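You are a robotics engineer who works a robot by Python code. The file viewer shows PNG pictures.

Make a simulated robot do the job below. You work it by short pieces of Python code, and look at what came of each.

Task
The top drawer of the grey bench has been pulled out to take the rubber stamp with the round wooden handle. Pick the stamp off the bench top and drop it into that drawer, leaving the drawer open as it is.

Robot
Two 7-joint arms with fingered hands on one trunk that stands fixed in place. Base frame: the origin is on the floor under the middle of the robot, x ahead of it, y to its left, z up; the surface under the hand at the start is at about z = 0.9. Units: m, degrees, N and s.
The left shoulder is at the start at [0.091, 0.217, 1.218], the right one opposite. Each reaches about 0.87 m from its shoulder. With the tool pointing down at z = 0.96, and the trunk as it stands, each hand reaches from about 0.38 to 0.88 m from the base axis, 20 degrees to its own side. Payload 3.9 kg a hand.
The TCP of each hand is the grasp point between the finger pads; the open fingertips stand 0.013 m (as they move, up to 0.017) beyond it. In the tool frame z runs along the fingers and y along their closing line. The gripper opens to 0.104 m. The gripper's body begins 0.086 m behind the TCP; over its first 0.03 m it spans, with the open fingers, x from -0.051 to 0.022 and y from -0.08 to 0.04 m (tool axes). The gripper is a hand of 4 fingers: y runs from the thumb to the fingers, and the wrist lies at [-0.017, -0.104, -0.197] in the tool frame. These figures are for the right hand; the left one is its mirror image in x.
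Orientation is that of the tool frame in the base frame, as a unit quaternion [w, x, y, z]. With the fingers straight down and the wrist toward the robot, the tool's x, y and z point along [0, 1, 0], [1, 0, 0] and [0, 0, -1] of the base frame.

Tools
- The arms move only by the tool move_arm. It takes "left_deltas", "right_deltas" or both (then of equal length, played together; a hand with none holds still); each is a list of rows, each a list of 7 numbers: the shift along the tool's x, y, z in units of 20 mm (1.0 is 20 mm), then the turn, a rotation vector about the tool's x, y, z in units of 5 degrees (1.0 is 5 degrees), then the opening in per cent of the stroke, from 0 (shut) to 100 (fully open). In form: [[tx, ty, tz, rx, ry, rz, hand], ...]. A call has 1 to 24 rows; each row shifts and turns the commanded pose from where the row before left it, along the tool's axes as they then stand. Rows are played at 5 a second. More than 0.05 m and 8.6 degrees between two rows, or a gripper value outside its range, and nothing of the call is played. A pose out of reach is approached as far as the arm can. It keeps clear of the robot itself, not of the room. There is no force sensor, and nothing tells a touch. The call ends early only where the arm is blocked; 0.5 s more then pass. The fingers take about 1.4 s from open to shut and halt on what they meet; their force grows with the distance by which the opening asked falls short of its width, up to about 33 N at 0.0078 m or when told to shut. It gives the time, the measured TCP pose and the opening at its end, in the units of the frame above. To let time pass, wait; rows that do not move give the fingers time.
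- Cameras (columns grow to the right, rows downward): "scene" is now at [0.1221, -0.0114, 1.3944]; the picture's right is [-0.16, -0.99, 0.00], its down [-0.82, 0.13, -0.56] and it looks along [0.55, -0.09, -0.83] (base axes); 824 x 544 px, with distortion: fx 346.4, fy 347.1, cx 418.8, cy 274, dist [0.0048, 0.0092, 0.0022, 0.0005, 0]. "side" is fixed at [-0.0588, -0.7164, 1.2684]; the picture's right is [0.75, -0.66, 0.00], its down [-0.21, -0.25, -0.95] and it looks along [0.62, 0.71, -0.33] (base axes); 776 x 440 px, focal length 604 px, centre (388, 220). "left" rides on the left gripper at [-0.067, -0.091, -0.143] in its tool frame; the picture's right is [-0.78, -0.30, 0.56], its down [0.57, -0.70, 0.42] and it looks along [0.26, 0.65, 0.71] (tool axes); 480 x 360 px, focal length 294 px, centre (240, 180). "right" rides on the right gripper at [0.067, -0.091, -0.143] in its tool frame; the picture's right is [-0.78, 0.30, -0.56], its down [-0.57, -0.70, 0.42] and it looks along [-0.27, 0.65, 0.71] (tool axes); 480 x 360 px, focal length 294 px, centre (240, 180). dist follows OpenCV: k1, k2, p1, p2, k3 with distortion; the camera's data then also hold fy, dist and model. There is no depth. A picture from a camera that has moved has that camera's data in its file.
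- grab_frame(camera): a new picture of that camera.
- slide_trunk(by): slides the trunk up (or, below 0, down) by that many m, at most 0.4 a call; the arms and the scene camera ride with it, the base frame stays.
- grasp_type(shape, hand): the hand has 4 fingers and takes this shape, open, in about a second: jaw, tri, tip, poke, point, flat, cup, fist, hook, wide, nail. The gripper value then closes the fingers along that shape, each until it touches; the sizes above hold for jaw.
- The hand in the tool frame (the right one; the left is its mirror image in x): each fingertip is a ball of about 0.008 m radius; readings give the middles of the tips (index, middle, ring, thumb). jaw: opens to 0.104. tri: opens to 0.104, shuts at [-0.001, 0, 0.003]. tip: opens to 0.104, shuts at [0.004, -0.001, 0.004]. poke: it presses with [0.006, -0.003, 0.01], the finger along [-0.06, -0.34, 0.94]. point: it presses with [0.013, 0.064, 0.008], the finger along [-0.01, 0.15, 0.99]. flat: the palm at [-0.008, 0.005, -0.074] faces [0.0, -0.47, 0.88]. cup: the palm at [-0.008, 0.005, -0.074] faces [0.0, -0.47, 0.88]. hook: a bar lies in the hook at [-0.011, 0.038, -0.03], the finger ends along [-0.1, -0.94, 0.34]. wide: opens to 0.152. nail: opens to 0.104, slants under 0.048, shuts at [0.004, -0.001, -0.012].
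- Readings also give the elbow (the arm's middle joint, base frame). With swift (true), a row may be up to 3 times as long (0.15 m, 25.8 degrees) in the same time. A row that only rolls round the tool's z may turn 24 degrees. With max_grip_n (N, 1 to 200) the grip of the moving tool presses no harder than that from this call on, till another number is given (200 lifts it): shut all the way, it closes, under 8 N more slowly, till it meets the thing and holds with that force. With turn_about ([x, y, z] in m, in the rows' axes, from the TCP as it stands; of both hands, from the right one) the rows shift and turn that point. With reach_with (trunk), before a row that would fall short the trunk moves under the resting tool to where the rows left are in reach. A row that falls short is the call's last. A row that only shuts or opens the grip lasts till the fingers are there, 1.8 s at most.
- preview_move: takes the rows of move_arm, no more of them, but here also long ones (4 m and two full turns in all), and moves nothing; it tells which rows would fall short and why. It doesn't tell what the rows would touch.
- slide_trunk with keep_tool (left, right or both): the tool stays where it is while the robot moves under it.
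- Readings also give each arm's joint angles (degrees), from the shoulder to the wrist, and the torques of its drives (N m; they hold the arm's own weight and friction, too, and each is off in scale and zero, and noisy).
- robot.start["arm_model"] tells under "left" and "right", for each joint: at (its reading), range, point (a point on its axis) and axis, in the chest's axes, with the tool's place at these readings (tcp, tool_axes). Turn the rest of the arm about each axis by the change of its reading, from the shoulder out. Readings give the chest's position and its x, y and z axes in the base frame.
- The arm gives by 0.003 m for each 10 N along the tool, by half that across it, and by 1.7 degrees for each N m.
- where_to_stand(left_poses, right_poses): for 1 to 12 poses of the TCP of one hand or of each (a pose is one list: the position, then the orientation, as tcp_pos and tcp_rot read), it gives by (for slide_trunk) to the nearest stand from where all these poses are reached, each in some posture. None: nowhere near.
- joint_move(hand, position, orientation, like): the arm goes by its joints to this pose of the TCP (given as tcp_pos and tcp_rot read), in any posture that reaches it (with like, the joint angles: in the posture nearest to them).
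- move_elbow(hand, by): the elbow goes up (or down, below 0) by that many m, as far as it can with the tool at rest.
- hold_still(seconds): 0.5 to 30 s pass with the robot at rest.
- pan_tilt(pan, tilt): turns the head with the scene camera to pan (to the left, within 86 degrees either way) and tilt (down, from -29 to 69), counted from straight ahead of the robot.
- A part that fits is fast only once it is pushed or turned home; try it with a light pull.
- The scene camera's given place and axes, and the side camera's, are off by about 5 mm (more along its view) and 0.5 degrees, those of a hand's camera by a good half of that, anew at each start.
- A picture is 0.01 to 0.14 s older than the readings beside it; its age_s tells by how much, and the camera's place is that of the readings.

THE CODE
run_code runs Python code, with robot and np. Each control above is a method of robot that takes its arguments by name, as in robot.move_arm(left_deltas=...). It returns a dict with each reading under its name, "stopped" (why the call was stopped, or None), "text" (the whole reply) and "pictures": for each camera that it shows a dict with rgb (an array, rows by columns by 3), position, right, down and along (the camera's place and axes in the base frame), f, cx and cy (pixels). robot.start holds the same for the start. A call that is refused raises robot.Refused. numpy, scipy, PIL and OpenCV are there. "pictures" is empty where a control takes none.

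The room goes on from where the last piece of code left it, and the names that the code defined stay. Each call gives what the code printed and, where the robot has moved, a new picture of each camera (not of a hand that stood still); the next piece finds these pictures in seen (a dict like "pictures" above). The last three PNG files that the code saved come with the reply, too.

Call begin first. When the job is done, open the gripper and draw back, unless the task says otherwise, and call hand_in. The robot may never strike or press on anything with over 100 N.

Request:
begin()

```text
The code runs in /workdir/runs/start0.
t: 0.0
left_tcp_pos: [0.5211, 0.0623, 1.151]
left_tcp_rot: [0.001, 0.706, 0.708, 0.0]
left_gripper_width: 0.1038
left_shape: jaw
left_fingertips: [[-0.0118, 0.0594, 0.0022], [0.0113, 0.0597, 0.0039], [0.0358, 0.0605, 0.0003], [-0.0003, -0.0606, 0.0011]]
left_joint angles: [92.0, 67.2, -66.8, 129.4, 72.8, -86.5, 83.7]
left_joint torques: [16.36, 3.45, 7.18, -2.64, -1.31, -0.02, 0.18]
left_elbow: [0.2946, 0.4083, 1.2973]
right_tcp_pos: [0.4982, -0.3679, 1.1542]
right_tcp_rot: [-0.001, 0.708, 0.707, 0.001]
right_gripper_width: 0.1035
right_shape: jaw
right_fingertips: [[0.0124, 0.0592, 0.0031], [-0.0107, 0.0589, 0.0044], [-0.035, 0.0593, -0.0006], [0.0007, -0.0602, 0.0005]]
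right_joint angles: [46.9, 124.8, -35.6, 129.6, 101.8, -51.9, 35.7]
right_joint torques: [7.01, 7.95, 7.48, -4.85, -1.05, 0.58, 0.02]
right_elbow: [0.0485, -0.4707, 1.3474]
trunk travel left (down, up): [-0.65, 0.29]
chest position: [0.0014, -0.0009, 1.1975]
chest axes: [[1.0, 0.0004, -0.0002], [-0.0004, 1.0, 0.0001], [0.0002, -0.0001, 1.0]]
head pan, tilt: [-9.0, 56.2]
at 0 s; pictures: scene, right, left, side
```

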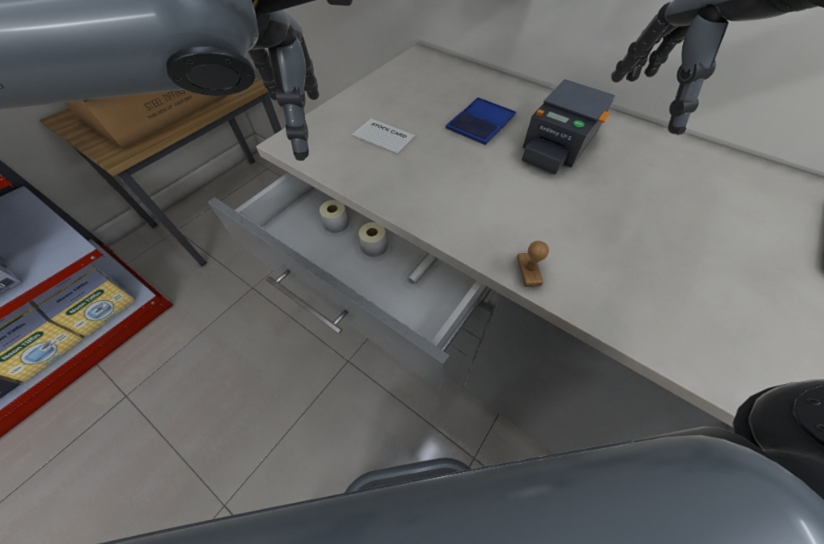

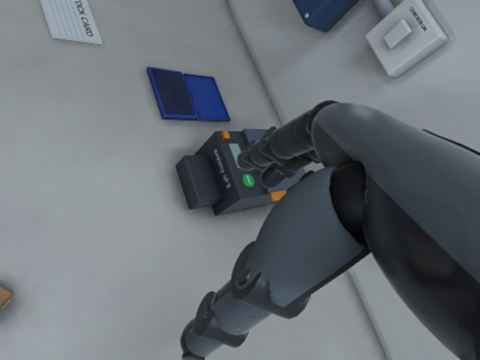

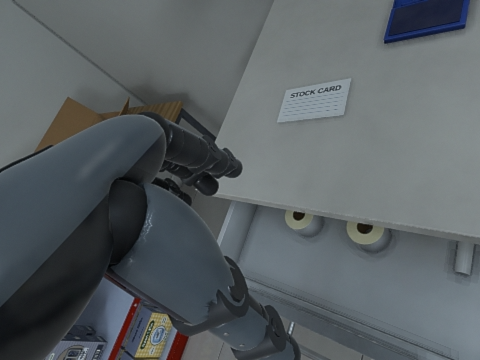

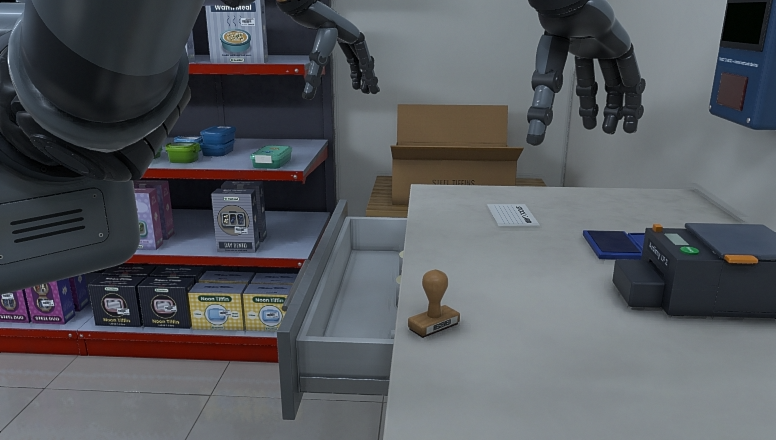

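```python
import cv2
from PIL import Image
print(robot.start.keys())
P=robot.start['pictures']
for k,v in P.items():
    print(k,{a:(b if a!='rgb' else b.shape) for a,b in v.items()})
def crop(p,box,s,name):
    im=Image.fromarray(p['rgb']).crop(box); im=im.resize((im.width*s,im.height*s),Image.BICUBIC); im.save(name)
crop(P['scene'],(470,210,590,310),8,'a.png')
crop(P['side'],(380,250,490,350),8,'b.png')
crop(P['scene'],(190,150,510,390),3,'c.png')
print(robot.start['arm_model'])
```

```text
dict_keys(['stopped', 'text', 't', 'left_tcp_pos', 'left_tcp_rot', 'left_gripper_width', 'left_shape', 'left_fingertips', 'left_joint angles', 'left_joint torques', 'left_elbow', 'right_tcp_pos', 'right_tcp_rot', 'right_gripper_width', 'right_shape', 'right_fingertips', 'right_joint angles', 'right_joint torques', 'right_elbow', 'trunk travel left (down, up)', 'chest position', 'chest axes', 'head pan, tilt', 'pictures', 'arm_model'])
scene {'position': array([ 0.1221, -0.0114,  1.3944]), 'right': array([-0.1559, -0.9878,  0.    ]), 'down': array([-0.8213,  0.1297, -0.5556]), 'along': array([ 0.5488, -0.0866, -0.8315]), 'f': 346.4, 'cx': 418.8, 'cy': 274.0, 'fy': 347.1, 'dist': array([0.0048, 0.0092, 0.0022, 0.0005, 0.    ]), 'model': 'radial', 'age_s': 0.12, 'rgb': (544, 824, 3)}
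right {'position': array([ 0.4086, -0.3008,  1.2983]), 'right': array([ 0.2972, -0.7767,  0.5554]), 'down': array([-0.7021, -0.572 , -0.4242]), 'along': array([ 0.6471, -0.2639, -0.7153]), 'f': 293.9, 'cx': 240.0, 'cy': 180.0, 'age_s': 0.134, 'rgb': (360, 480, 3)}
left {'position': array([ 0.4313, -0.0062,  1.2956]), 'right': array([-0.2955, -0.7757, -0.5576]), 'down': array([-0.7019,  0.5722, -0.4241]), 'along': array([ 0.6481,  0.2661, -0.7137]), 'f': 293.9, 'cx': 240.0, 'cy': 180.0, 'age_s': 0.119, 'rgb': (360, 480, 3)}
side {'position': array([-0.0588, -0.7164,  1.2684]), 'right': array([ 0.7532, -0.6578,  0.    ]), 'down': array([-0.2141, -0.2452, -0.9455]), 'along': array([ 0.622 ,  0.7122, -0.3255]), 'f': 604.4, 'cx': 388.0, 'cy': 220.0, 'age_s': 0.111, 'rgb': (440, 776, 3)}
{'left': {'at': [92.02, 67.23, -66.81, 129.39, 72.81, -86.45, 83.71], 'range': [[-66.0, 170.0], [-23.0, 147.0], [-147.0, 147.0], [2.0, 144.0], [-164.0, 164.0], [-115.0, 115.0], [-172.0, 172.0]], 'point': [[0.0698, 0.1536, 0.0001], [0.0903, 0.2169, 0.0204], [0.146, 0.2798, 0.0419], [0.2965, 0.4062, 0.0989], [0.3381, 0.3017, 0.1106], [0.4162, 0.0787, 0.1513], [0.4493, 0.0787, 0.1074]], 'axis': [[0.0, -0.9554, -0.2954], [-0.0353, -0.2953, 0.9548], [-0.6418, -0.7256, -0.2482], [0.3341, 0.0267, -0.9421], [-0.1261, 0.9919, -0.0167], [-0.7935, -0.1109, -0.5983], [-0.602, -0.0007, 0.7985]], 'slides': [False, False, False, False, False, False, False], 'tcp': [0.5207, 0.062, -0.0452], 'tool_axes': [[-0.0015, 1.0, -0.0002], [1.0, 0.0015, 0.0002], [0.0002, -0.0002, -1.0]]}, 'right': {'at': [46.92, 124.83, -35.63, 129.55, 101.78, -51.93, 35.72], 'range': [[-66.0, 170.0], [-23.0, 147.0], [-147.0, 147.0], [2.0, 144.0], [-164.0, 164.0], [-115.0, 115.0], [-172.0, 172.0]], 'point': [[0.0698, -0.1535, 0.0001], [0.0848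, -0.221, 0.0063], [0.0656, -0.2947, 0.0479], [0.0494, -0.4697, 0.1526], [0.1587, -0.4411, 0.1568], [0.3917, -0.3846, 0.1537], [0.4248, -0.3846, 0.1098]], 'axis': [[0.0, -0.9553, 0.2956], [-0.6829, -0.2159, -0.6979], [-0.2215, -0.8492, 0.4794], [-0.168, 0.5175, 0.839], [0.8817, 0.4596, -0.107], [0.466, -0.8123, 0.3509], [0.6023, 0.0006, -0.7983]], 'slides': [False, False, False, False, False, False, False], 'tcp': [0.4963, -0.3676, -0.0428], 'tool_axes': [[0.0001, 1.0, 0.0009], [1.0, -0.0001, 0.0006], [0.0006, 0.0009, -1.0]]}}
at 0 s; pictures: a.png, b.png, c.png
```

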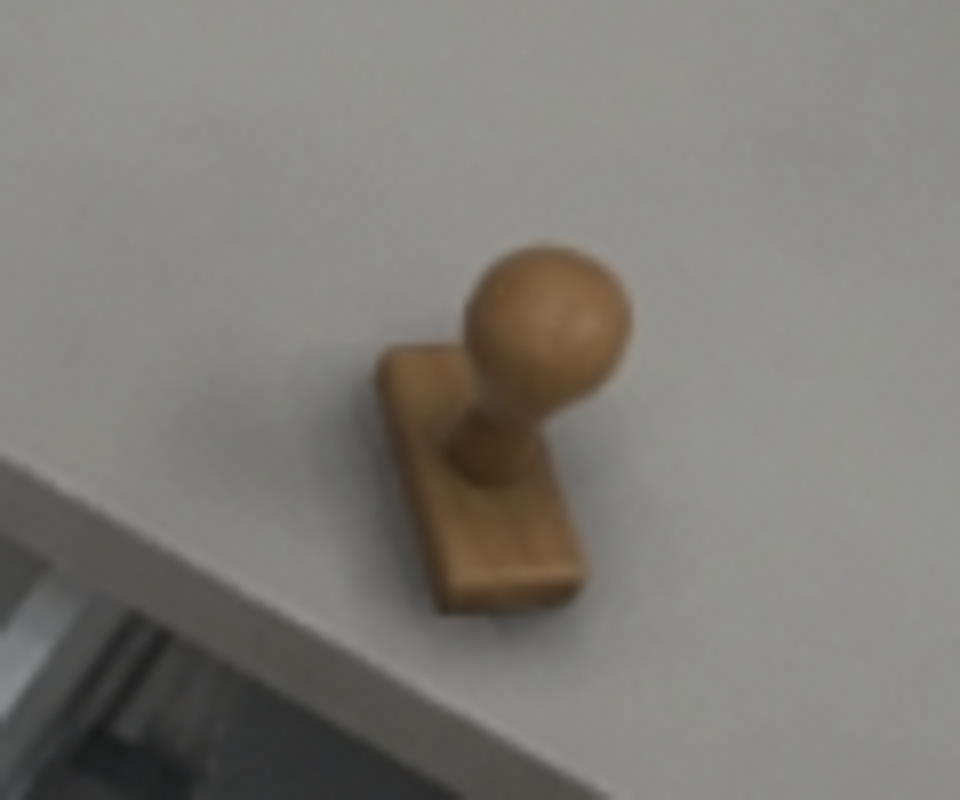

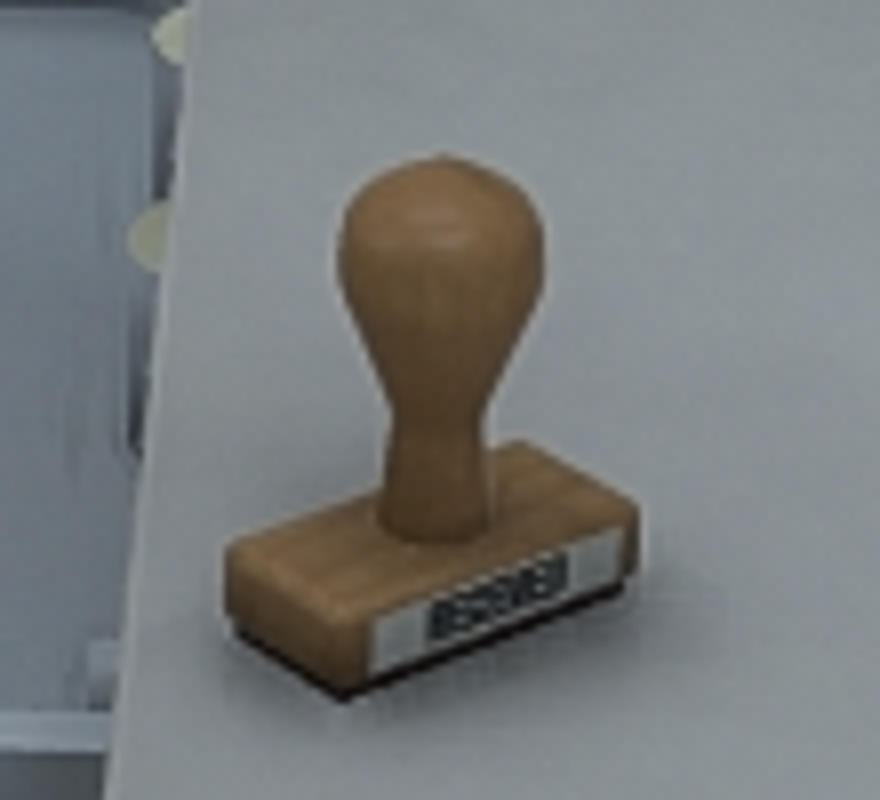

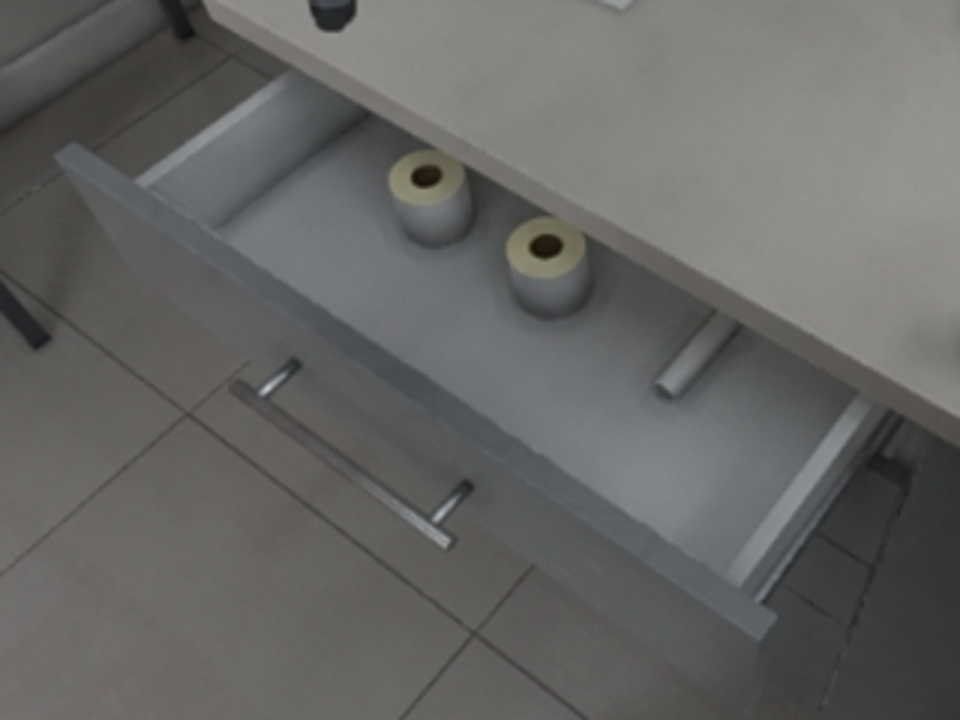

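```python
from scipy.spatial.transform import Rotation as Rot
def ray(p,u,v):
    if 'dist' in p:
        K=np.array([[p['f'],0,p['cx']],[0,p['fy'],p['cy']],[0,0,1.]])
        x,y=cv2.undistortPoints(np.array([[[u,v]]],float),K,np.array(p['dist']))[0,0]
    else: x,y=(u-p['cx'])/p['f'],(v-p['cy'])/p['f']
    d=p['along']+x*p['right']+y*p['down']; return np.array(p['position']),d/np.linalg.norm(d)
def tri(*obs):
    A=np.zeros((3,3));b=np.zeros(3);rs=[ray(*o) for o in obs]
    for o,d in rs:
        M=np.eye(3)-np.outer(d,d);A+=M;b+=M@o
    X=np.linalg.solve(A,b)
    return X.round(4),[round(float(np.linalg.norm(np.cross(X-o,d))),4) for o,d in rs]
def onz(p,u,v,z):
    o,d=ray(p,u,v);return (o+d*(z-o[2])/d[2]).round(4)
def proj(p,X):
    r=np.array(X)-p['position'];c=np.array([r@p['right'],r@p['down'],r@p['along']])
    if 'dist' in p:
        K=np.array([[p['f'],0,p['cx']],[0,p['fy'],p['cy']],[0,0,1.]])
        return cv2.projectPoints(c[None],np.zeros(3),np.zeros(3),K,np.array(p['dist']))[0][0,0].round(1)
    return np.array([p['cx']+p['f']*c[0]/c[2],p['cy']+p['f']*c[1]/c[2]]).round(1)
S,D,L,R=P['scene'],P['side'],P['left'],P['right']
sa=lambda x,y:(S,470+x/8,210+y/8); sb=lambda x,y:(D,380+x/8,250+y/8); sc=lambda x,y:(S,190+x/3,150+y/3)
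print('knob',tri(sa(548,325),sb(441,250)))
print('neck base',tri(sa(492,450),sb(436,520)))
print('corner near right top',tri(sa(585,570),sb(358,615)))
print('corner near left top',tri(sa(445,580),sb(228,548)))
print('corner far left top',tri(sa(385,350),sb(522,442)))
print('drawer front near top outer',tri(sc(760,638),(D,278,333)))
print('drawer front near top inner',tri(sc(776,615),(D,293,334)))
print('drawer front far top outer',tri(sc(55,156),(D,338,200)))
print('bench corner',tri((S,257,147),(D,411,185)))
print('roll1',tri(sc(427,176),(L,299,214)),'roll2',tri(sc(546,246),(L,365,228)))
print('tube end',tri(sc(664,390),(L,462,273)))
print('card',tri((S,353,135),(L,277,122),(D,487,204)))
print('floor corner far front',tri(sc(218,228),(D,352,250)))
for uv in [(257,147),(400,229),(500,286),(600,342),(730,415)]: print(onz(S,*uv,0.9))
for uv in [(411,185),(400,290),(384,435)]: print(onz(D,*uv,0.9))
```

```text
knob (array([ 0.4237, -0.2505,  0.9597]), [0.0002, 0.0002])
neck base (array([ 0.424 , -0.2515,  0.9148]), [0.0005, 0.0005])
corner near right top (array([ 0.3952, -0.2623,  0.9124]), [0.0008, 0.0008])
corner near left top (array([ 0.3969, -0.233 ,  0.9116]), [0.0, 0.0])
corner far left top (array([ 0.4554, -0.2391,  0.9124]), [0.0002, 0.0002])
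drawer front near top outer (array([ 0.302 , -0.079 ,  0.8611]), [0.0001, 0.0001])
drawer front near top inner (array([ 0.3159, -0.0909,  0.8585]), [0.0018, 0.0018])
drawer front far top outer (array([0.7209, 0.3471, 0.8655]), [0.0018, 0.0018])
bench corner (array([0.8532, 0.248 , 0.8963]), [0.0003, 0.0003])
roll1 (array([0.7071, 0.0926, 0.8211]), [0.003, 0.003]) roll2 (array([0.6181, 0.0096, 0.8281]), [0.0022, 0.0022])
tube end (array([ 0.5128, -0.0596,  0.7841]), [0.0025, 0.0025])
card (array([0.8535, 0.0264, 0.903 ]), [0.0021, 0.002, 0.0006])
floor corner far front (array([0.7053, 0.2666, 0.7785]), [0.0113, 0.0113])
[0.8484 0.2461 0.9   ]
[ 0.5543 -0.0438  0.9   ]
[ 0.4034 -0.1936  0.9   ]
[ 0.2841 -0.3145  0.9   ]
[ 0.1615 -0.4381  0.9   ]
[0.8434 0.2379 0.9   ]
[ 0.4596 -0.1484  0.9   ]
[ 0.2423 -0.3661  0.9   ]
at 0 s; pictures: none, as the robot has not moved
```

```python
e=np.array([1,1,0])/2**.5; n=np.array([1,-1,0])/2**.5
en=lambda X:(round(float(np.dot(X,e)),4),round(float(np.dot(X,n)),4),round(float(X[2]),4))
W=lambda a,b,z:a*e+b*n+np.array([0,0,z])
st=dict(robot.start)
def q2R(q): return Rot.from_quat([q[1],q[2],q[3],q[0]])
def R2q(R): q=R.as_quat(); return [q[3],q[0],q[1],q[2]]
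def down(yaw,tilt=0):
    a=np.radians(yaw);y=np.array([np.cos(a),np.sin(a),0]);z=np.array([0,0,-1.])
    return Rot.from_matrix(np.c_[np.cross(y,z),y,z])*Rot.from_euler('x',tilt,degrees=True)
def rows_to(p0,R0,p1,R1,g,step=0.02,rstep=5):
    p0=np.array(p0,float);p1=np.array(p1,float)
    rv=(R0.inv()*R1).as_rotvec()
    N=max(1,int(np.ceil(max(np.linalg.norm(p1-p0)/step,np.degrees(np.linalg.norm(rv))/rstep))))
    rows=[];Rc=R0
    for i in range(N):
        t=Rc.inv().apply((p1-p0)/N)/0.02
        rows.append([*map(float,t),*map(float,np.degrees(rv/N)/5),float(g)]);Rc=Rc*Rot.from_rotvec(rv/N)
    return rows
def pose(h): return np.array(st[h+'_tcp_pos']),q2R(st[h+'_tcp_rot'])
def show(h='right'):
    print({k:st[k] for k in ['t','stopped']+[h+'_'+s for s in ['tcp_pos','tcp_rot','gripper_width','fingertips','joint angles','joint torques','elbow']]})
def upd(r):
    st.update({k:v for k,v in r.items()}); return r
def go(h,p1,R1,g,step=0.02,rstep=5,**kw):
    rows=rows_to(*pose(h),p1,R1,g,step,rstep)
    for i in range(0,len(rows),24):
        r=upd(robot.move_arm(**{h+'_deltas':rows[i:i+24]},**kw))
        if r['stopped']: print('STOPPED',r['stopped']);break
    return r
print('side wall near top',en(onz(*sc(740,575),0.845)),en(onz(*sc(868,400),0.845)))
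print('wall junction',[ (en(a),b) for a,b in [tri(sc(742,592),(D,298,339))]])
print('front inner', en(onz(*sc(776,615),0.862)),en(onz(*sc(75,142),0.862)))
for uv in [(257,147),(400,229),(500,286),(600,342)]: print(en(onz(S,*uv,0.895)))
print('tube',en([0.5128,-0.0596,0.7841]),'roll',en([0.6181,0.0096,0.8281]))
K=np.array([0.4237,-0.2505,0.9597])
Rg=down(45)
rows=rows_to(*pose('right'),K+[0,0,0.09],Rg,100,0.05,10)+rows_to(K+[0,0,0.09],Rg,K,Rg,100,0.05)+rows_to(K,Rg,K+[0,0,0.06],Rg,100,0.1)+rows_to(K+[0,0,0.06],Rg,W(0.29,0.345,1.02),Rg,100,0.06)+rows_to(W(0.29,0.345,1.02),Rg,W(0.29,0.345,0.83),Rg,100,0.04)
print(len(rows),robot.preview_move(right_deltas=rows)['text'])
```

```text
side wall near top (0.1894, 0.2983, 0.845) (0.1903, 0.441, 0.845)
wall junction [((0.1832, 0.2914, 0.8389), [0.0015, 0.0015])]
front inner (0.1577, 0.2847, 0.862) (0.7622, 0.2842, 0.862)
(0.781, 0.4293, 0.895)
(0.3639, 0.4262, 0.895)
(0.1491, 0.4255, 0.895)
(-0.0226, 0.4266, 0.895)
tube (0.3205, 0.4047, 0.7841) roll (0.4439, 0.4303, 0.8281)
17 right hand would fall short: row 14, 15, 16, 17 (row 14: joint 1, 2 at its end (1 is at the shoulder); short by 0.02 m and 0.0 degrees; another posture of the arm reaches the last pose; with reach_with the robot looks for a place from which the rows are in reach)
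right fingertips at the last pose, as now bent (base frame): [[0.48, 0.011, 0.827], [0.497, -0.005, 0.826], [0.514, -0.022, 0.83], [0.405, -0.082, 0.829]]
at 0 s; pictures: scene, side
```

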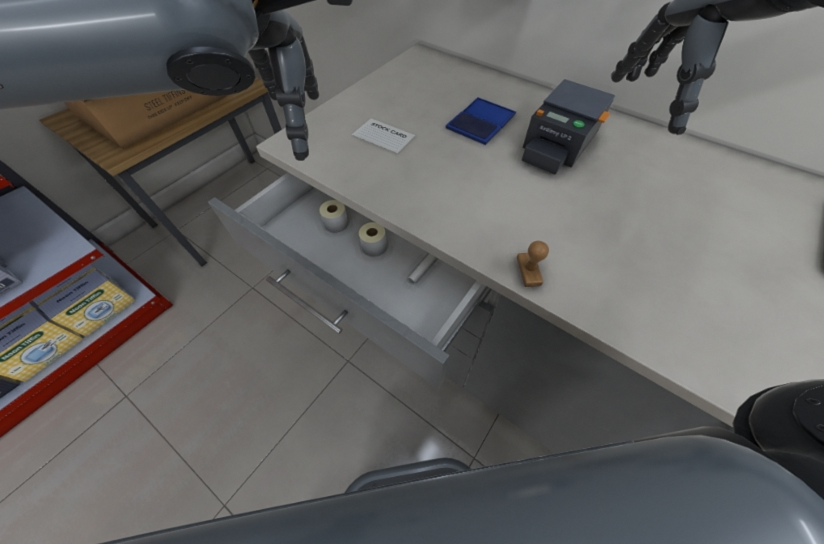

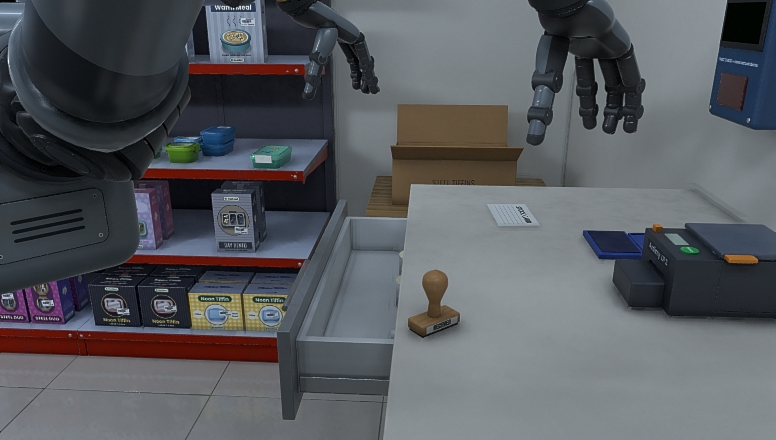

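```python
pl,Rl=pose('left')
print(robot.preview_move(left_deltas=rows_to(pl,Rl,pl+[0,0.12,0],Rl,100))['text'])
go('left',pl+[0,0.12,0],Rl,100); show('left')
go('right',K+[0,0,0.11],Rg,100); show()
upd(robot.grasp_type(shape='tri',hand='right')); show()
p=K+[0,0,0.11]
rows=rows_to(p,Rg,K,Rg,100,0.05)+rows_to(K,Rg,K+[0,0,0.06],Rg,100,0.1)+rows_to(K+[0,0,0.06],Rg,W(0.29,0.345,1.02),Rg,100,0.06)+rows_to(W(0.29,0.345,1.02),Rg,W(0.29,0.345,0.83),Rg,100,0.04)
print(len(rows),robot.preview_move(right_deltas=rows)['text'])
print(robot.where_to_stand(right_poses=[[*K,*R2q(Rg)],[*W(0.29,0.345,0.83),*R2q(Rg)]])['text'])
```

```text
every row is in reach
left fingertips at the last pose, as now bent (base frame): [[0.58, 0.17, 1.149], [0.581, 0.193, 1.148], [0.581, 0.217, 1.152], [0.461, 0.182, 1.151]]
{'t': 1.7, 'stopped': None, 'left_tcp_pos': [0.522, 0.1835, 1.1517], 'left_tcp_rot': [0.001, 0.706, 0.708, -0.001], 'left_gripper_width': 0.1038, 'left_fingertips': [[-0.0118, 0.0594, 0.0022], [0.0113, 0.0597, 0.0039], [0.0358, 0.0605, 0.0003], [-0.0003, -0.0606, 0.0011]], 'left_joint angles': [82.8, 90.0, -61.1, 134.9, 77.8, -76.4, 68.9], 'left_joint torques': [13.77, 2.81, 7.0, -2.85, -1.18, 0.1, 0.27], 'left_elbow': [0.2053, 0.4741, 1.2943]}
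{'t': 4.2, 'stopped': None, 'right_tcp_pos': [0.4204, -0.2521, 1.0696], 'right_tcp_rot': [-0.001, 0.383, 0.924, -0.002], 'right_gripper_width': 0.1035, 'right_fingertips': [[0.0124, 0.0592, 0.0031], [-0.0107, 0.0589, 0.0044], [-0.0351, 0.0603, -0.0003], [0.0007, -0.0602, 0.0005]], 'right_joint angles': [47.9, 126.3, -40.1, 143.8, 126.1, -38.2, -11.9], 'right_joint torques': [6.26, 6.06, 5.85, -4.75, -0.57, 0.64, 0.07], 'right_elbow': [0.0439, -0.4676, 1.3507]}
{'t': 5.1, 'stopped': None, 'right_tcp_pos': [0.4204, -0.2525, 1.0698], 'right_tcp_rot': [-0.001, 0.384, 0.923, -0.001], 'right_gripper_width': 0.1036, 'right_fingertips': [[0.0124, 0.0592, 0.0031], [-0.0107, 0.0589, 0.0044], [-0.0299, -0.0068, -0.0514], [0.0007, -0.0602, 0.0005]], 'right_joint angles': [48.0, 126.3, -40.1, 143.7, 126.1, -38.2, -11.8], 'right_joint torques': [5.98, 6.52, 6.25, -4.39, -0.66, 0.61, 0.03], 'right_elbow': [0.0439, -0.4676, 1.3507]}
13 right hand would fall short: row 10, 11, 12, 13 (row 10: joint 1, 2 at its end (1 is at the shoulder); short by 0.017 m and 0.0 degrees; another posture of the arm reaches the last pose; with reach_with the robot looks for a place from which the rows are in reach)
right fingertips at the last pose, as now bent (base frame): [[0.48, 0.01, 0.826], [0.497, -0.005, 0.825], [0.463, -0.066, 0.88], [0.405, -0.082, 0.828]]
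by: 0.0
at 5 s; pictures: scene, right, left, side
```

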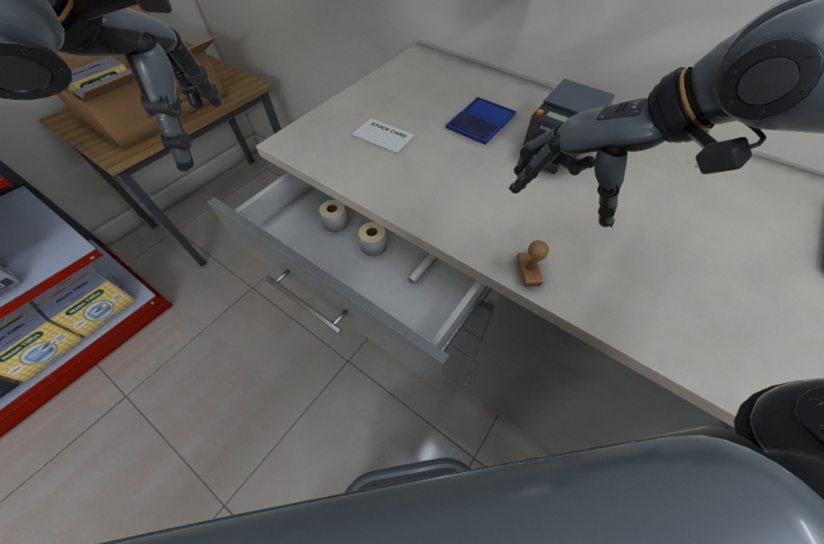

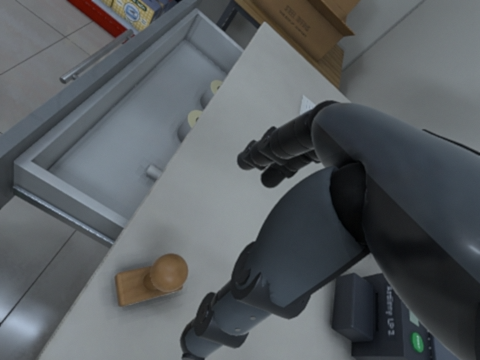

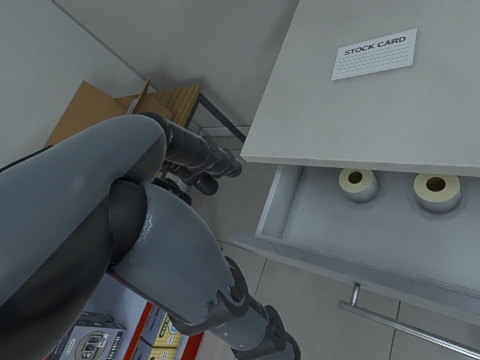

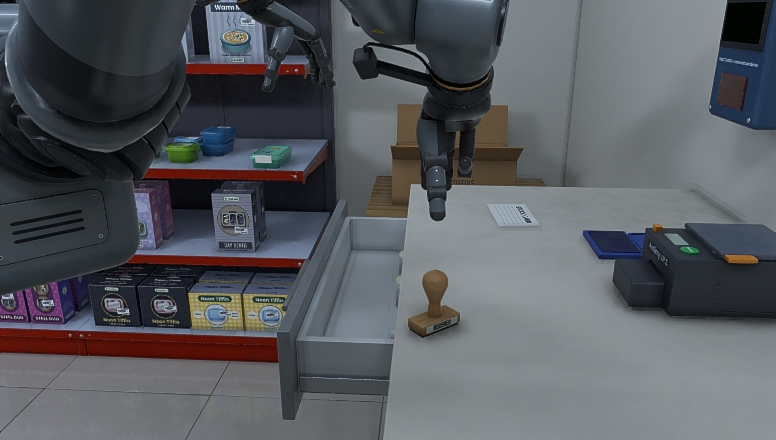

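```python
R1=seen['right'];L1=seen['left']
crop(R1,(100,230,220,330),8,'a.png')
print(proj(R1,K),tri((R1,170,272),sa(548,325),sb(441,250)))
upd(robot.move_elbow(hand='right',by=-0.15)); show()
def plan(tgt=W(0.29,0.345,0.83),Rg=Rg):
    p,Rc=pose('right')
    up=np.array([*tgt[:2],1.02])
    rows=rows_to(p,Rc,K,Rg,100,0.05,15)+rows_to(K,Rg,K+[0,0,0.06],Rg,100,0.1)+rows_to(K+[0,0,0.06],Rg,up,Rg,100,0.04)+rows_to(up,Rg,tgt,Rg,100,0.04)
    print(len(rows),robot.preview_move(right_deltas=rows)['text'])
plan()
```

```text
[170.6 273.7] (array([ 0.4237, -0.2499,  0.9597]), [0.0009, 0.0005, 0.0006])
{'t': 5.5, 'stopped': None, 'right_tcp_pos': [0.4204, -0.2526, 1.0698], 'right_tcp_rot': [-0.001, 0.384, 0.923, -0.001], 'right_gripper_width': 0.1035, 'right_fingertips': [[0.0124, 0.0592, 0.0031], [-0.0107, 0.0589, 0.0044], [-0.0303, -0.0063, -0.0546], [0.0007, -0.0602, 0.0005]], 'right_joint angles': [48.0, 126.3, -40.1, 143.7, 126.1, -38.2, -11.8], 'right_joint torques': [5.73, 6.35, 6.1, -4.44, -0.63, 0.63, 0.02], 'right_elbow': [0.0439, -0.4676, 1.3507]}
15 right hand would fall short: row 12, 13, 14, 15 (row 12: joint 1, 2 at its end (1 is at the shoulder); short by 0.025 m and 0.0 degrees; another posture of the arm reaches the last pose; with reach_with the robot looks for a place from which the rows are in reach)
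right fingertips at the last pose, as now bent (base frame): [[0.483, 0.013, 0.826], [0.5, -0.002, 0.825], [0.466, -0.063, 0.883], [0.408, -0.08, 0.828]]
at 6 s; pictures: scene, side, a.png
```

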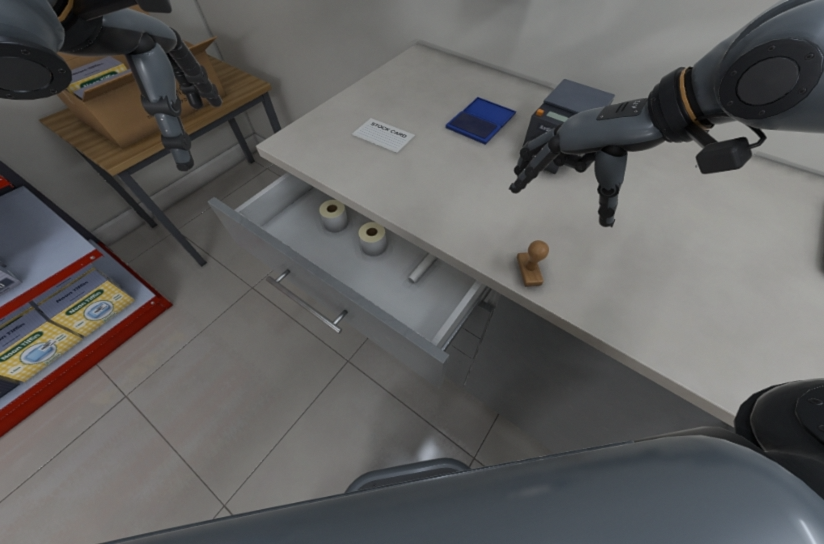

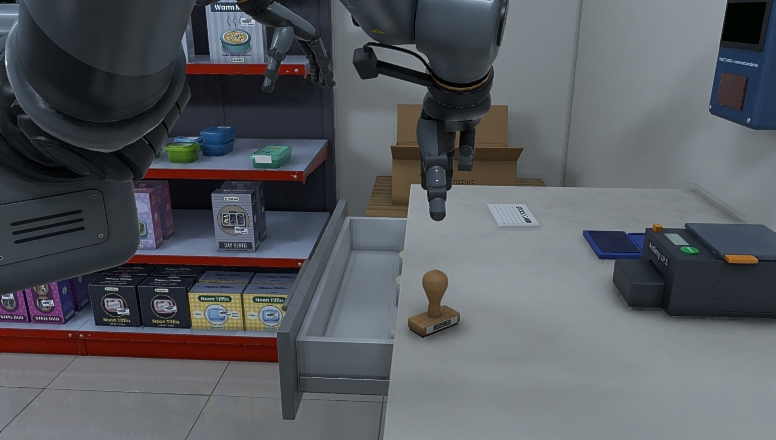

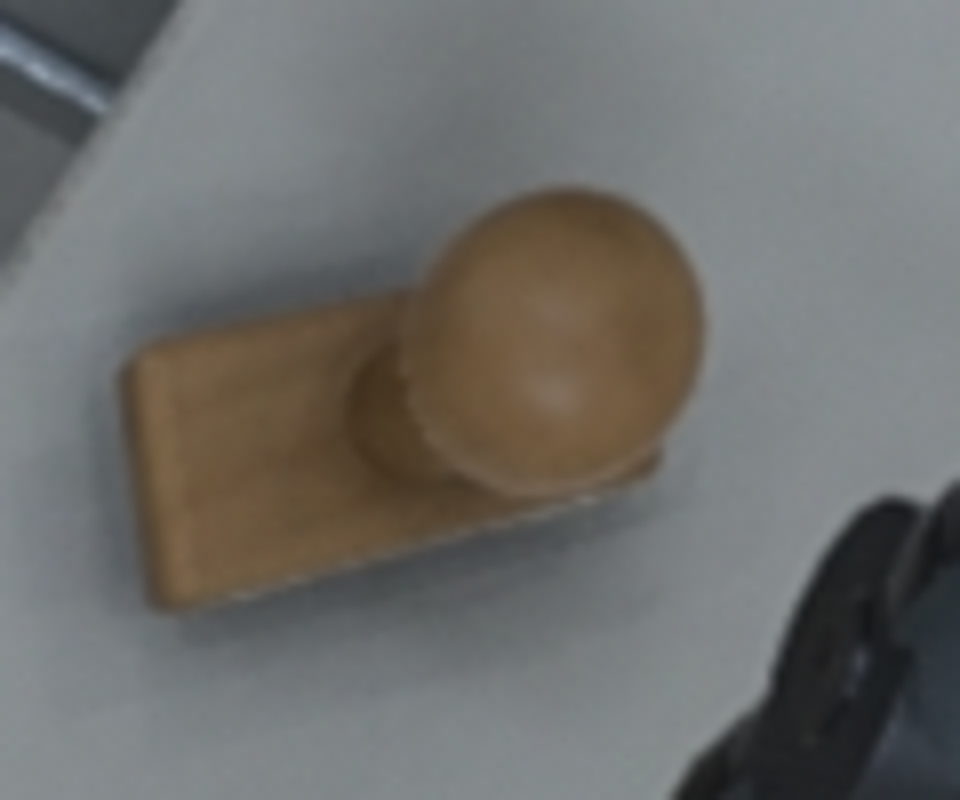

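```python
print(st['text'][:300]); print(st['chest position'])
from scipy.optimize import least_squares
M=robot.start['arm_model']['right']
def fk(q,dz=0):
    Rr=Rot.identity();t=np.zeros(3);pts=[]
    for i in range(7):
        a=np.array(M['axis'][i]);p=np.array(M['point'][i])
        pts.append(Rr.apply(p)+t)
        Ri=Rot.from_rotvec(a/np.linalg.norm(a)*np.radians(q[i]-M['at'][i]))
        t=t+Rr.apply(p-Ri.apply(p));Rr=Rr*Ri
    c=np.array(st['chest position'])+[0,0,dz]
    return Rr.apply(M['tcp'])+t+c,Rr*Rot.from_matrix(np.array(M['tool_axes']).T),np.array(pts)+c
a=fk(st['right_joint angles']);print(a[0],R2q(a[1]),a[2][3])
lo,hi=np.array(M['range']).T
def ik(p,Rt,q0,dz=0,w=1e-5):
    def f(q):
        a,b,_=fk(q,dz);return np.r_[a-p,0.3*(b.inv()*Rt).as_rotvec(),w*(q-q0)]
    s=least_squares(f,np.clip(q0,lo+.1,hi-.1),bounds=(lo,hi),max_nfev=60);return s.x,np.linalg.norm(s.fun[:6])
rng=np.random.default_rng(0)
for name,p in [('hover',K+[0,0,0.11]),('grasp',K),('over',W(0.29,0.345,1.02)),('drop',W(0.29,0.345,0.83))]:
    print(name);out=[]
    for i in range(14):
        q,er=ik(p,Rg,rng.uniform(lo,hi)*0.6+0.4*np.array(st['right_joint angles']),w=1e-6)
        if er<1e-3: out.append((fk(q)[2][3].round(2),q.round(0)))
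    for o in sorted(out,key=lambda o:o[0][2]): print('  ',*o)
```

```text
t: 5.5
left_tcp_pos: [0.523, 0.1823, 1.151]
left_tcp_rot: [0.001, 0.706, 0.708, 0.0]
left_gripper_width: 0.1038
left_shape: jaw
left_fingertips: [[-0.0118, 0.0594, 0.0022], [0.0113, 0.0597, 0.0039], [0.0358, 0.0605, 0.0003], [-0.0003, -0.0606, 0.0011]]
left_joint angles: [84.8, 90.2, -63.2, 134.9, 7
[-0.0003, 0.0003, 1.196]
[ 0.42049369 -0.25135924  1.06922938] [np.float64(-0.0007603273753622561), np.float64(0.3840795345551095), np.float64(0.9232992493827046), np.float64(-0.0009105644112456633)] [ 0.04311714 -0.46749614  1.35030312]
hover
   [ 0.1  -0.49  1.09] [  1.  65.  20. 142.  88. -85.   3.]
   [ 0.08 -0.51  1.15] [ -8.  79.  25. 141.  95. -72.   2.]
   [ 0.08 -0.51  1.15] [ -7.  79.  24. 141.  95. -72.   2.]
   [ 0.06 -0.51  1.22] [-25.  92.  38. 140. 103. -59.   0.]
   [ 0.06 -0.49  1.31] [ 78. 120. -82. 126. -55.  45. 147.]
   [ 0.05 -0.48  1.34] [ 57. 124. -50. 144. 122. -40.  -9.]
   [ 0.06 -0.47  1.35] [ 34. 127. -44. 127. -38.  37. 136.]
   [ 0.06 -0.46  1.37] [ 29. 129. -40. 128. -33.  36. 132.]
   [ 0.06 -0.43  1.4 ] [ 20. 136. -35. 129. -19.  32. 121.]
grasp
   [ 0.06 -0.45  1.01] [ -9.  50.   8. 142.  67. -82.  -8.]
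   [ 0.05 -0.48  1.06] [-11.  61.   8. 142.  72. -72.  -5.]
   [ 0.05 -0.5   1.11] [-15.  73.   8. 142.  76. -62.  -2.]
   [ 0.05 -0.5   1.12] [-15.  73.   8. 142.  77. -61.  -2.]
   [ 0.05 -0.5   1.12] [-15.  75.   8. 142.  77. -60.  -2.]
   [ 0.05 -0.51  1.14] [-17.  79.   9. 142.  79. -56.  -1.]
   [ 0.07 -0.5   1.27] [ 127.  118. -147.  144.   82.  -34.    0.]
   [ 0.09 -0.48  1.32] [ 16. 118. -31. 144.  96. -23.   1.]
   [ 0.09 -0.48  1.32] [ 16. 118. -31. 144.  96. -23.   1.]
   [ 0.11 -0.47  1.35] [ -9. 124. -20. 127. -30.  18. 120.]
   [ 0.11 -0.46  1.36] [-10. 127. -20. 128. -21.  16. 112.]
over
   [ 0.26 -0.43  1.11] [ 44.  59. -43. 141.  57. -76.  37.]
   [ 0.26 -0.45  1.16] [ 52.  67. -51. 142.  60. -67.  42.]
   [ 0.26 -0.45  1.18] [ 57.  69. -56. 142.  61. -64.  43.]
   [ 0.26 -0.45  1.19] [ 60.  71. -59. 142.  61. -62.  44.]
   [ 0.26 -0.45  1.2 ] [ 62.  72. -61. 142.  62. -60.  45.]
   [ 0.26 -0.45  1.2 ] [ 61.  72. -60. 142.  61. -61.  45.]
   [ 0.26 -0.45  1.21] [ 65.  73. -64. 142.  62. -59.  46.]
   [ 0.26 -0.45  1.22] [ 68.  74. -68. 143.  62. -57.  47.]
   [ 0.25 -0.43  1.32] [ 105.   78. -106.  143.   61.  -39.   57.]
   [ 0.22 -0.4   1.36] [-57. 143.  60. 136.  72. -29.  55.]
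   [ 0.23 -0.39  1.36] [ -56.  146.   59.  115.  -72.   28. -165.]
   [ 0.21 -0.38  1.38] [-46. 147.  49. 136.  72. -23.  58.]
   [ 0.21 -0.38  1.38] [-46. 147.  49. 136.  72. -23.  58.]
drop
   [ 0.05 -0.12  0.92] [-10. -19. -22. 119.  -1. -85. -34.]
   [ 0.13 -0.34  0.94] [  6.  28. -40. 125.  22. -72.   7.]
   [ 0.15 -0.36  0.95] [  10.   32.  -25.  114. -141.   69.  172.]
   [ 0.18 -0.4   0.99] [ 18.  44. -51. 126.  27. -63.  23.]
   [ 0.2  -0.42  1.02] [ 23.  49. -57. 127.  28. -59.  30.]
   [ 0.2  -0.42  1.03] [ 26.  52. -60. 127.  28. -57.  32.]
   [ 0.22 -0.43  1.06] [ 33.  56. -67. 127.  28. -53.  39.]
   [ 0.26 -0.44  1.12] [ 49.  62. -83. 127.  26. -45.  52.]
   [ 0.26 -0.44  1.13] [ 52.  62. -87. 127.  25. -44.  55.]
   [ 0.27 -0.43  1.14] [ 56.  63. -91. 127.  24. -42.  58.]
   [ 0.28 -0.43  1.15] [ 59.  63. -95. 127.  23. -40.  61.]
   [ 0.28 -0.43  1.16] [ 63.  63. -98. 127.  22. -39.  64.]
   [ 0.29 -0.43  1.17] [  66.   63. -102.  127.   21.  -38.   67.]
   [ 0.3  -0.41  1.2 ] [  76.   62. -113.  126.   16.  -33.   78.]
at 6 s; pictures: none, as the robot has not moved
```

```python
upd(robot.slide_trunk(by=0.08)); show(); print(st['chest position'])
ph=K+[0,0,0.15]
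q1,er=ik(ph,Rg,np.array([0,72,12,138,85,-68,0.]));print(q1.round(1),er,fk(q1)[2][3])
q0=np.array(st['right_joint angles'])
for s in np.linspace(0,1,7):
    a=fk(q0+(q1-q0)*s);print(a[0].round(3),a[2][3].round(3))
q=q1
for p in [K,K+[0,0,0.06],W(0.2,0.41,1.02),W(0.29,0.345,1.02),W(0.29,0.345,0.83)]:
    q,er=ik(p,Rg,q);print(q.round(0),round(er,4),fk(q)[2][3].round(2))
```

```text
{'t': 7.1, 'stopped': None, 'right_tcp_pos': [0.4219, -0.251, 1.1473], 'right_tcp_rot': [-0.001, 0.384, 0.923, -0.001], 'right_gripper_width': 0.1035, 'right_fingertips': [[0.0124, 0.0592, 0.0031], [-0.0107, 0.0589, 0.0044], [-0.0303, -0.0063, -0.0546], [0.0007, -0.0602, 0.0005]], 'right_joint angles': [47.9, 126.0, -40.3, 143.8, 125.6, -38.1, -11.6], 'right_joint torques': [6.31, 6.85, 6.42, -4.59, -0.55, 0.55, 0.03], 'right_elbow': [0.0442, -0.4706, 1.4309]}
[0.0009, 0.0007, 1.2774]
[ -8.5  70.9  17.9 142.8  85.5 -73.4   0.2] 6.054818291617843e-07 [ 0.07136489 -0.49913745  1.18952305]
[ 0.422 -0.25   1.149] [ 0.046 -0.468  1.431]
[ 0.413 -0.221  1.127] [ 0.083 -0.483  1.407]
[ 0.409 -0.198  1.114] [ 0.109 -0.496  1.371]
[ 0.409 -0.185  1.11 ] [ 0.122 -0.505  1.328]
[ 0.414 -0.186  1.11 ] [ 0.12  -0.509  1.28 ]
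[ 0.421 -0.208  1.112] [ 0.102 -0.508  1.232]
[ 0.424 -0.25   1.11 ] [ 0.071 -0.499  1.19 ]
[-15.  63.  -4. 137.  63. -59.  -8.] 0.0 [ 0.04 -0.48  1.14]
[-14.  65.   5. 141.  71. -65.  -5.] 0.0 [ 0.05 -0.49  1.16]
[  4.  57. -19. 144.  52. -72.  12.] 0.0 [ 0.12 -0.46  1.11]
[ 22.  41. -39. 136.  37. -81.  23.] 0.0 [ 0.2  -0.39  1.08]
[ 10.  36. -51. 115.  21. -55.  16.] 0.0 [ 0.14 -0.37  1.04]
at 7 s; pictures: scene, right, left, side
```

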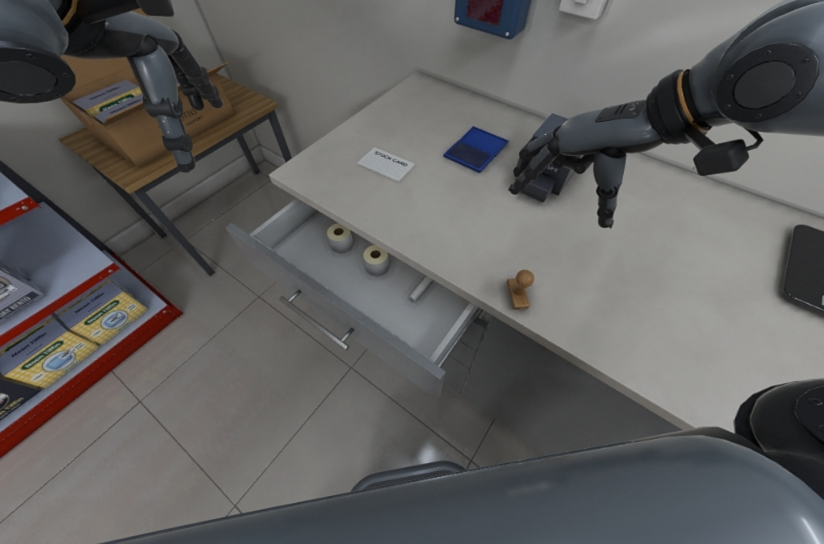

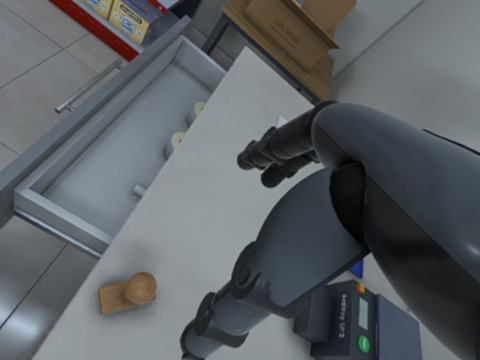

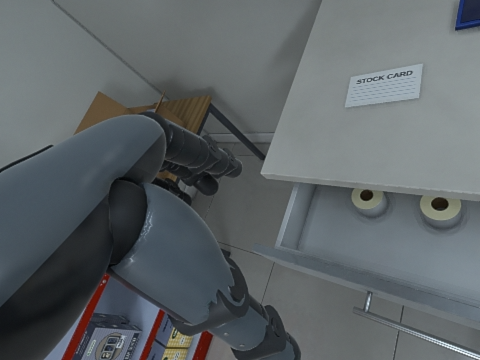

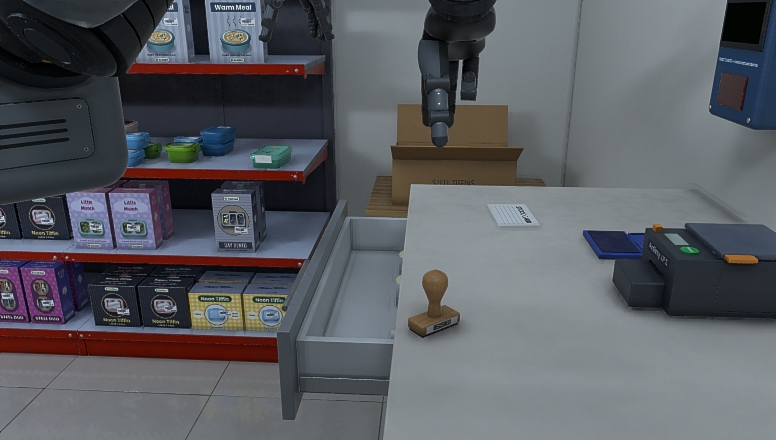

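```python
upd(robot.joint_move(hand='right',position=[float(x) for x in ph],orientation=[float(x) for x in R2q(Rg)],like=[float(x) for x in q1])); show()
plan()
```

```text
{'t': 9.4, 'stopped': None, 'right_tcp_pos': [0.4245, -0.2509, 1.1098], 'right_tcp_rot': [-0.002, 0.382, 0.924, 0.002], 'right_gripper_width': 0.1035, 'right_fingertips': [[0.0124, 0.0592, 0.0031], [-0.0107, 0.0589, 0.0044], [-0.0303, -0.0063, -0.0546], [0.0007, -0.0602, 0.0005]], 'right_joint angles': [-8.4, 70.9, 17.8, 142.7, 85.8, -73.3, 0.1], 'right_joint torques': [6.55, 8.73, 6.88, 1.67, -0.72, 0.63, 0.07], 'right_elbow': [0.071, -0.5015, 1.1893]}
16 every row is in reach
right fingertips at the last pose, as now bent (base frame): [[0.482, 0.01, 0.826], [0.499, -0.005, 0.825], [0.465, -0.066, 0.883], [0.406, -0.082, 0.828]]
at 9 s; pictures: scene, right, side
```

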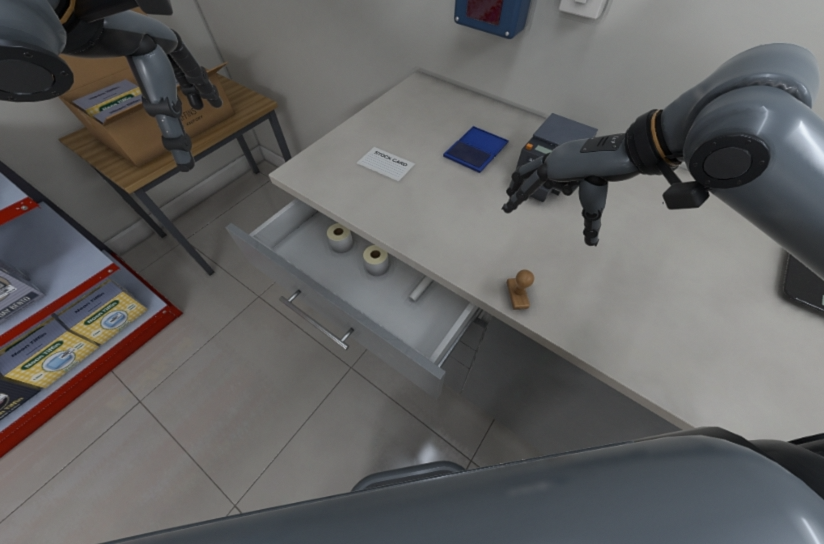

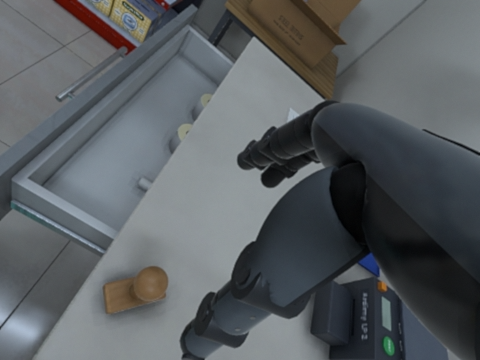

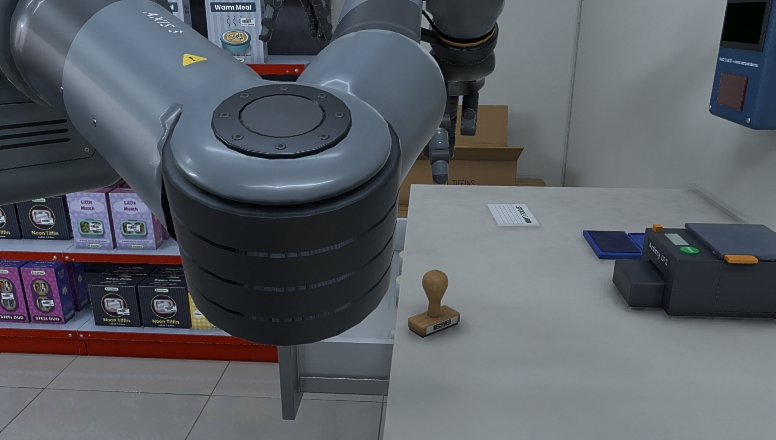

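```python
K=np.array([0.4237,-0.2502,0.9597])
G=K+Rg.apply([0.001,0,0])
go('right',G+[0,0,0.03],Rg,62,step=0.015); show()
```

```text
{'t': 11.6, 'stopped': None, 'right_tcp_pos': [0.4222, -0.2522, 0.9891], 'right_tcp_rot': [0.001, 0.383, 0.924, -0.002], 'right_gripper_width': 0.0658, 'right_fingertips': [[0.0099, 0.0395, 0.0041], [-0.0108, 0.0403, 0.004], [-0.0303, -0.0063, -0.0546], [0.0007, -0.0408, 0.0031]], 'right_joint angles': [-15.5, 66.5, -0.2, 139.4, 66.8, -60.0, -5.5], 'right_joint torques': [5.07, 6.97, 7.26, 4.47, -0.74, 0.71, 0.01], 'right_elbow': [0.0434, -0.4892, 1.1634]}
at 12 s; pictures: scene, right, side
```

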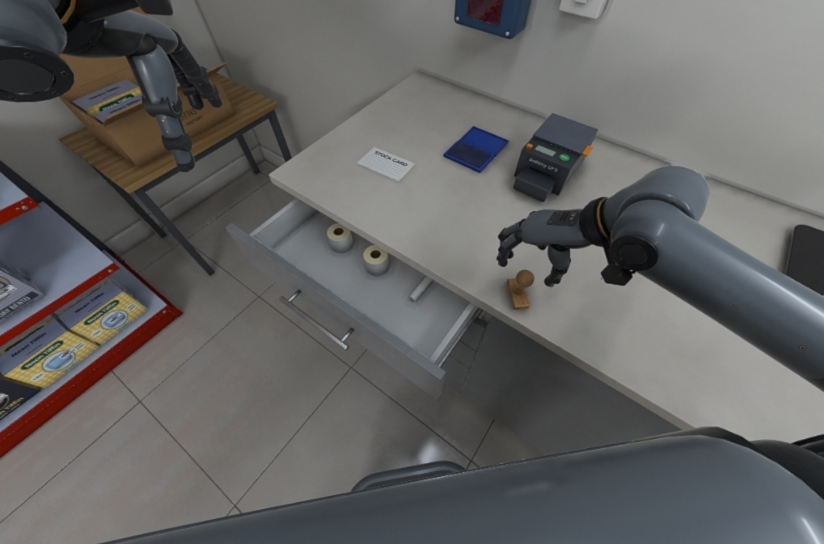

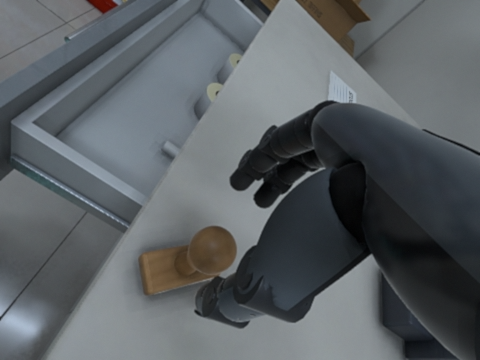

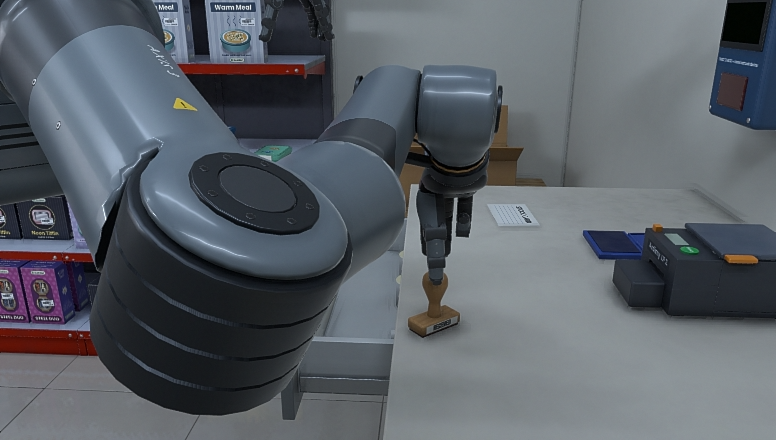

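```python
def tips(h='right'):
    p,Rc=pose(h);return p+Rc.apply(np.array(st[h+'_fingertips']))
def over(cam,pts,box,s,name):
    p=seen[cam] if isinstance(cam,str) else cam
    im=cv2.resize(np.ascontiguousarray(p['rgb'][box[1]:box[3],box[0]:box[2]]),None,fx=s,fy=s,interpolation=cv2.INTER_CUBIC)
    im=(255*(im/255.)**0.7).astype(np.uint8)
    for X in pts:
        u,v=proj(p,X);cv2.drawMarker(im,(int((u-box[0])*s),int((v-box[1])*s)),(255,0,0),cv2.MARKER_CROSS,12,1)
    Image.fromarray(im).save(name)
pts=[*tips(),K]
over('right',pts,(130,150,330,340),4,'a.png');over('scene',pts,(480,215,600,320),7,'b.png');over('side',pts,(385,220,495,345),7,'c.png')
print(tri((seen['right'],212,250),(R1,169.4,272.5),sa(548,325),sb(441,250)))
```

```text
(array([ 0.4233, -0.2498,  0.9597]), [0.0007, 0.0006, 0.0005, 0.001])
at 12 s; pictures: a.png, b.png, c.png
```

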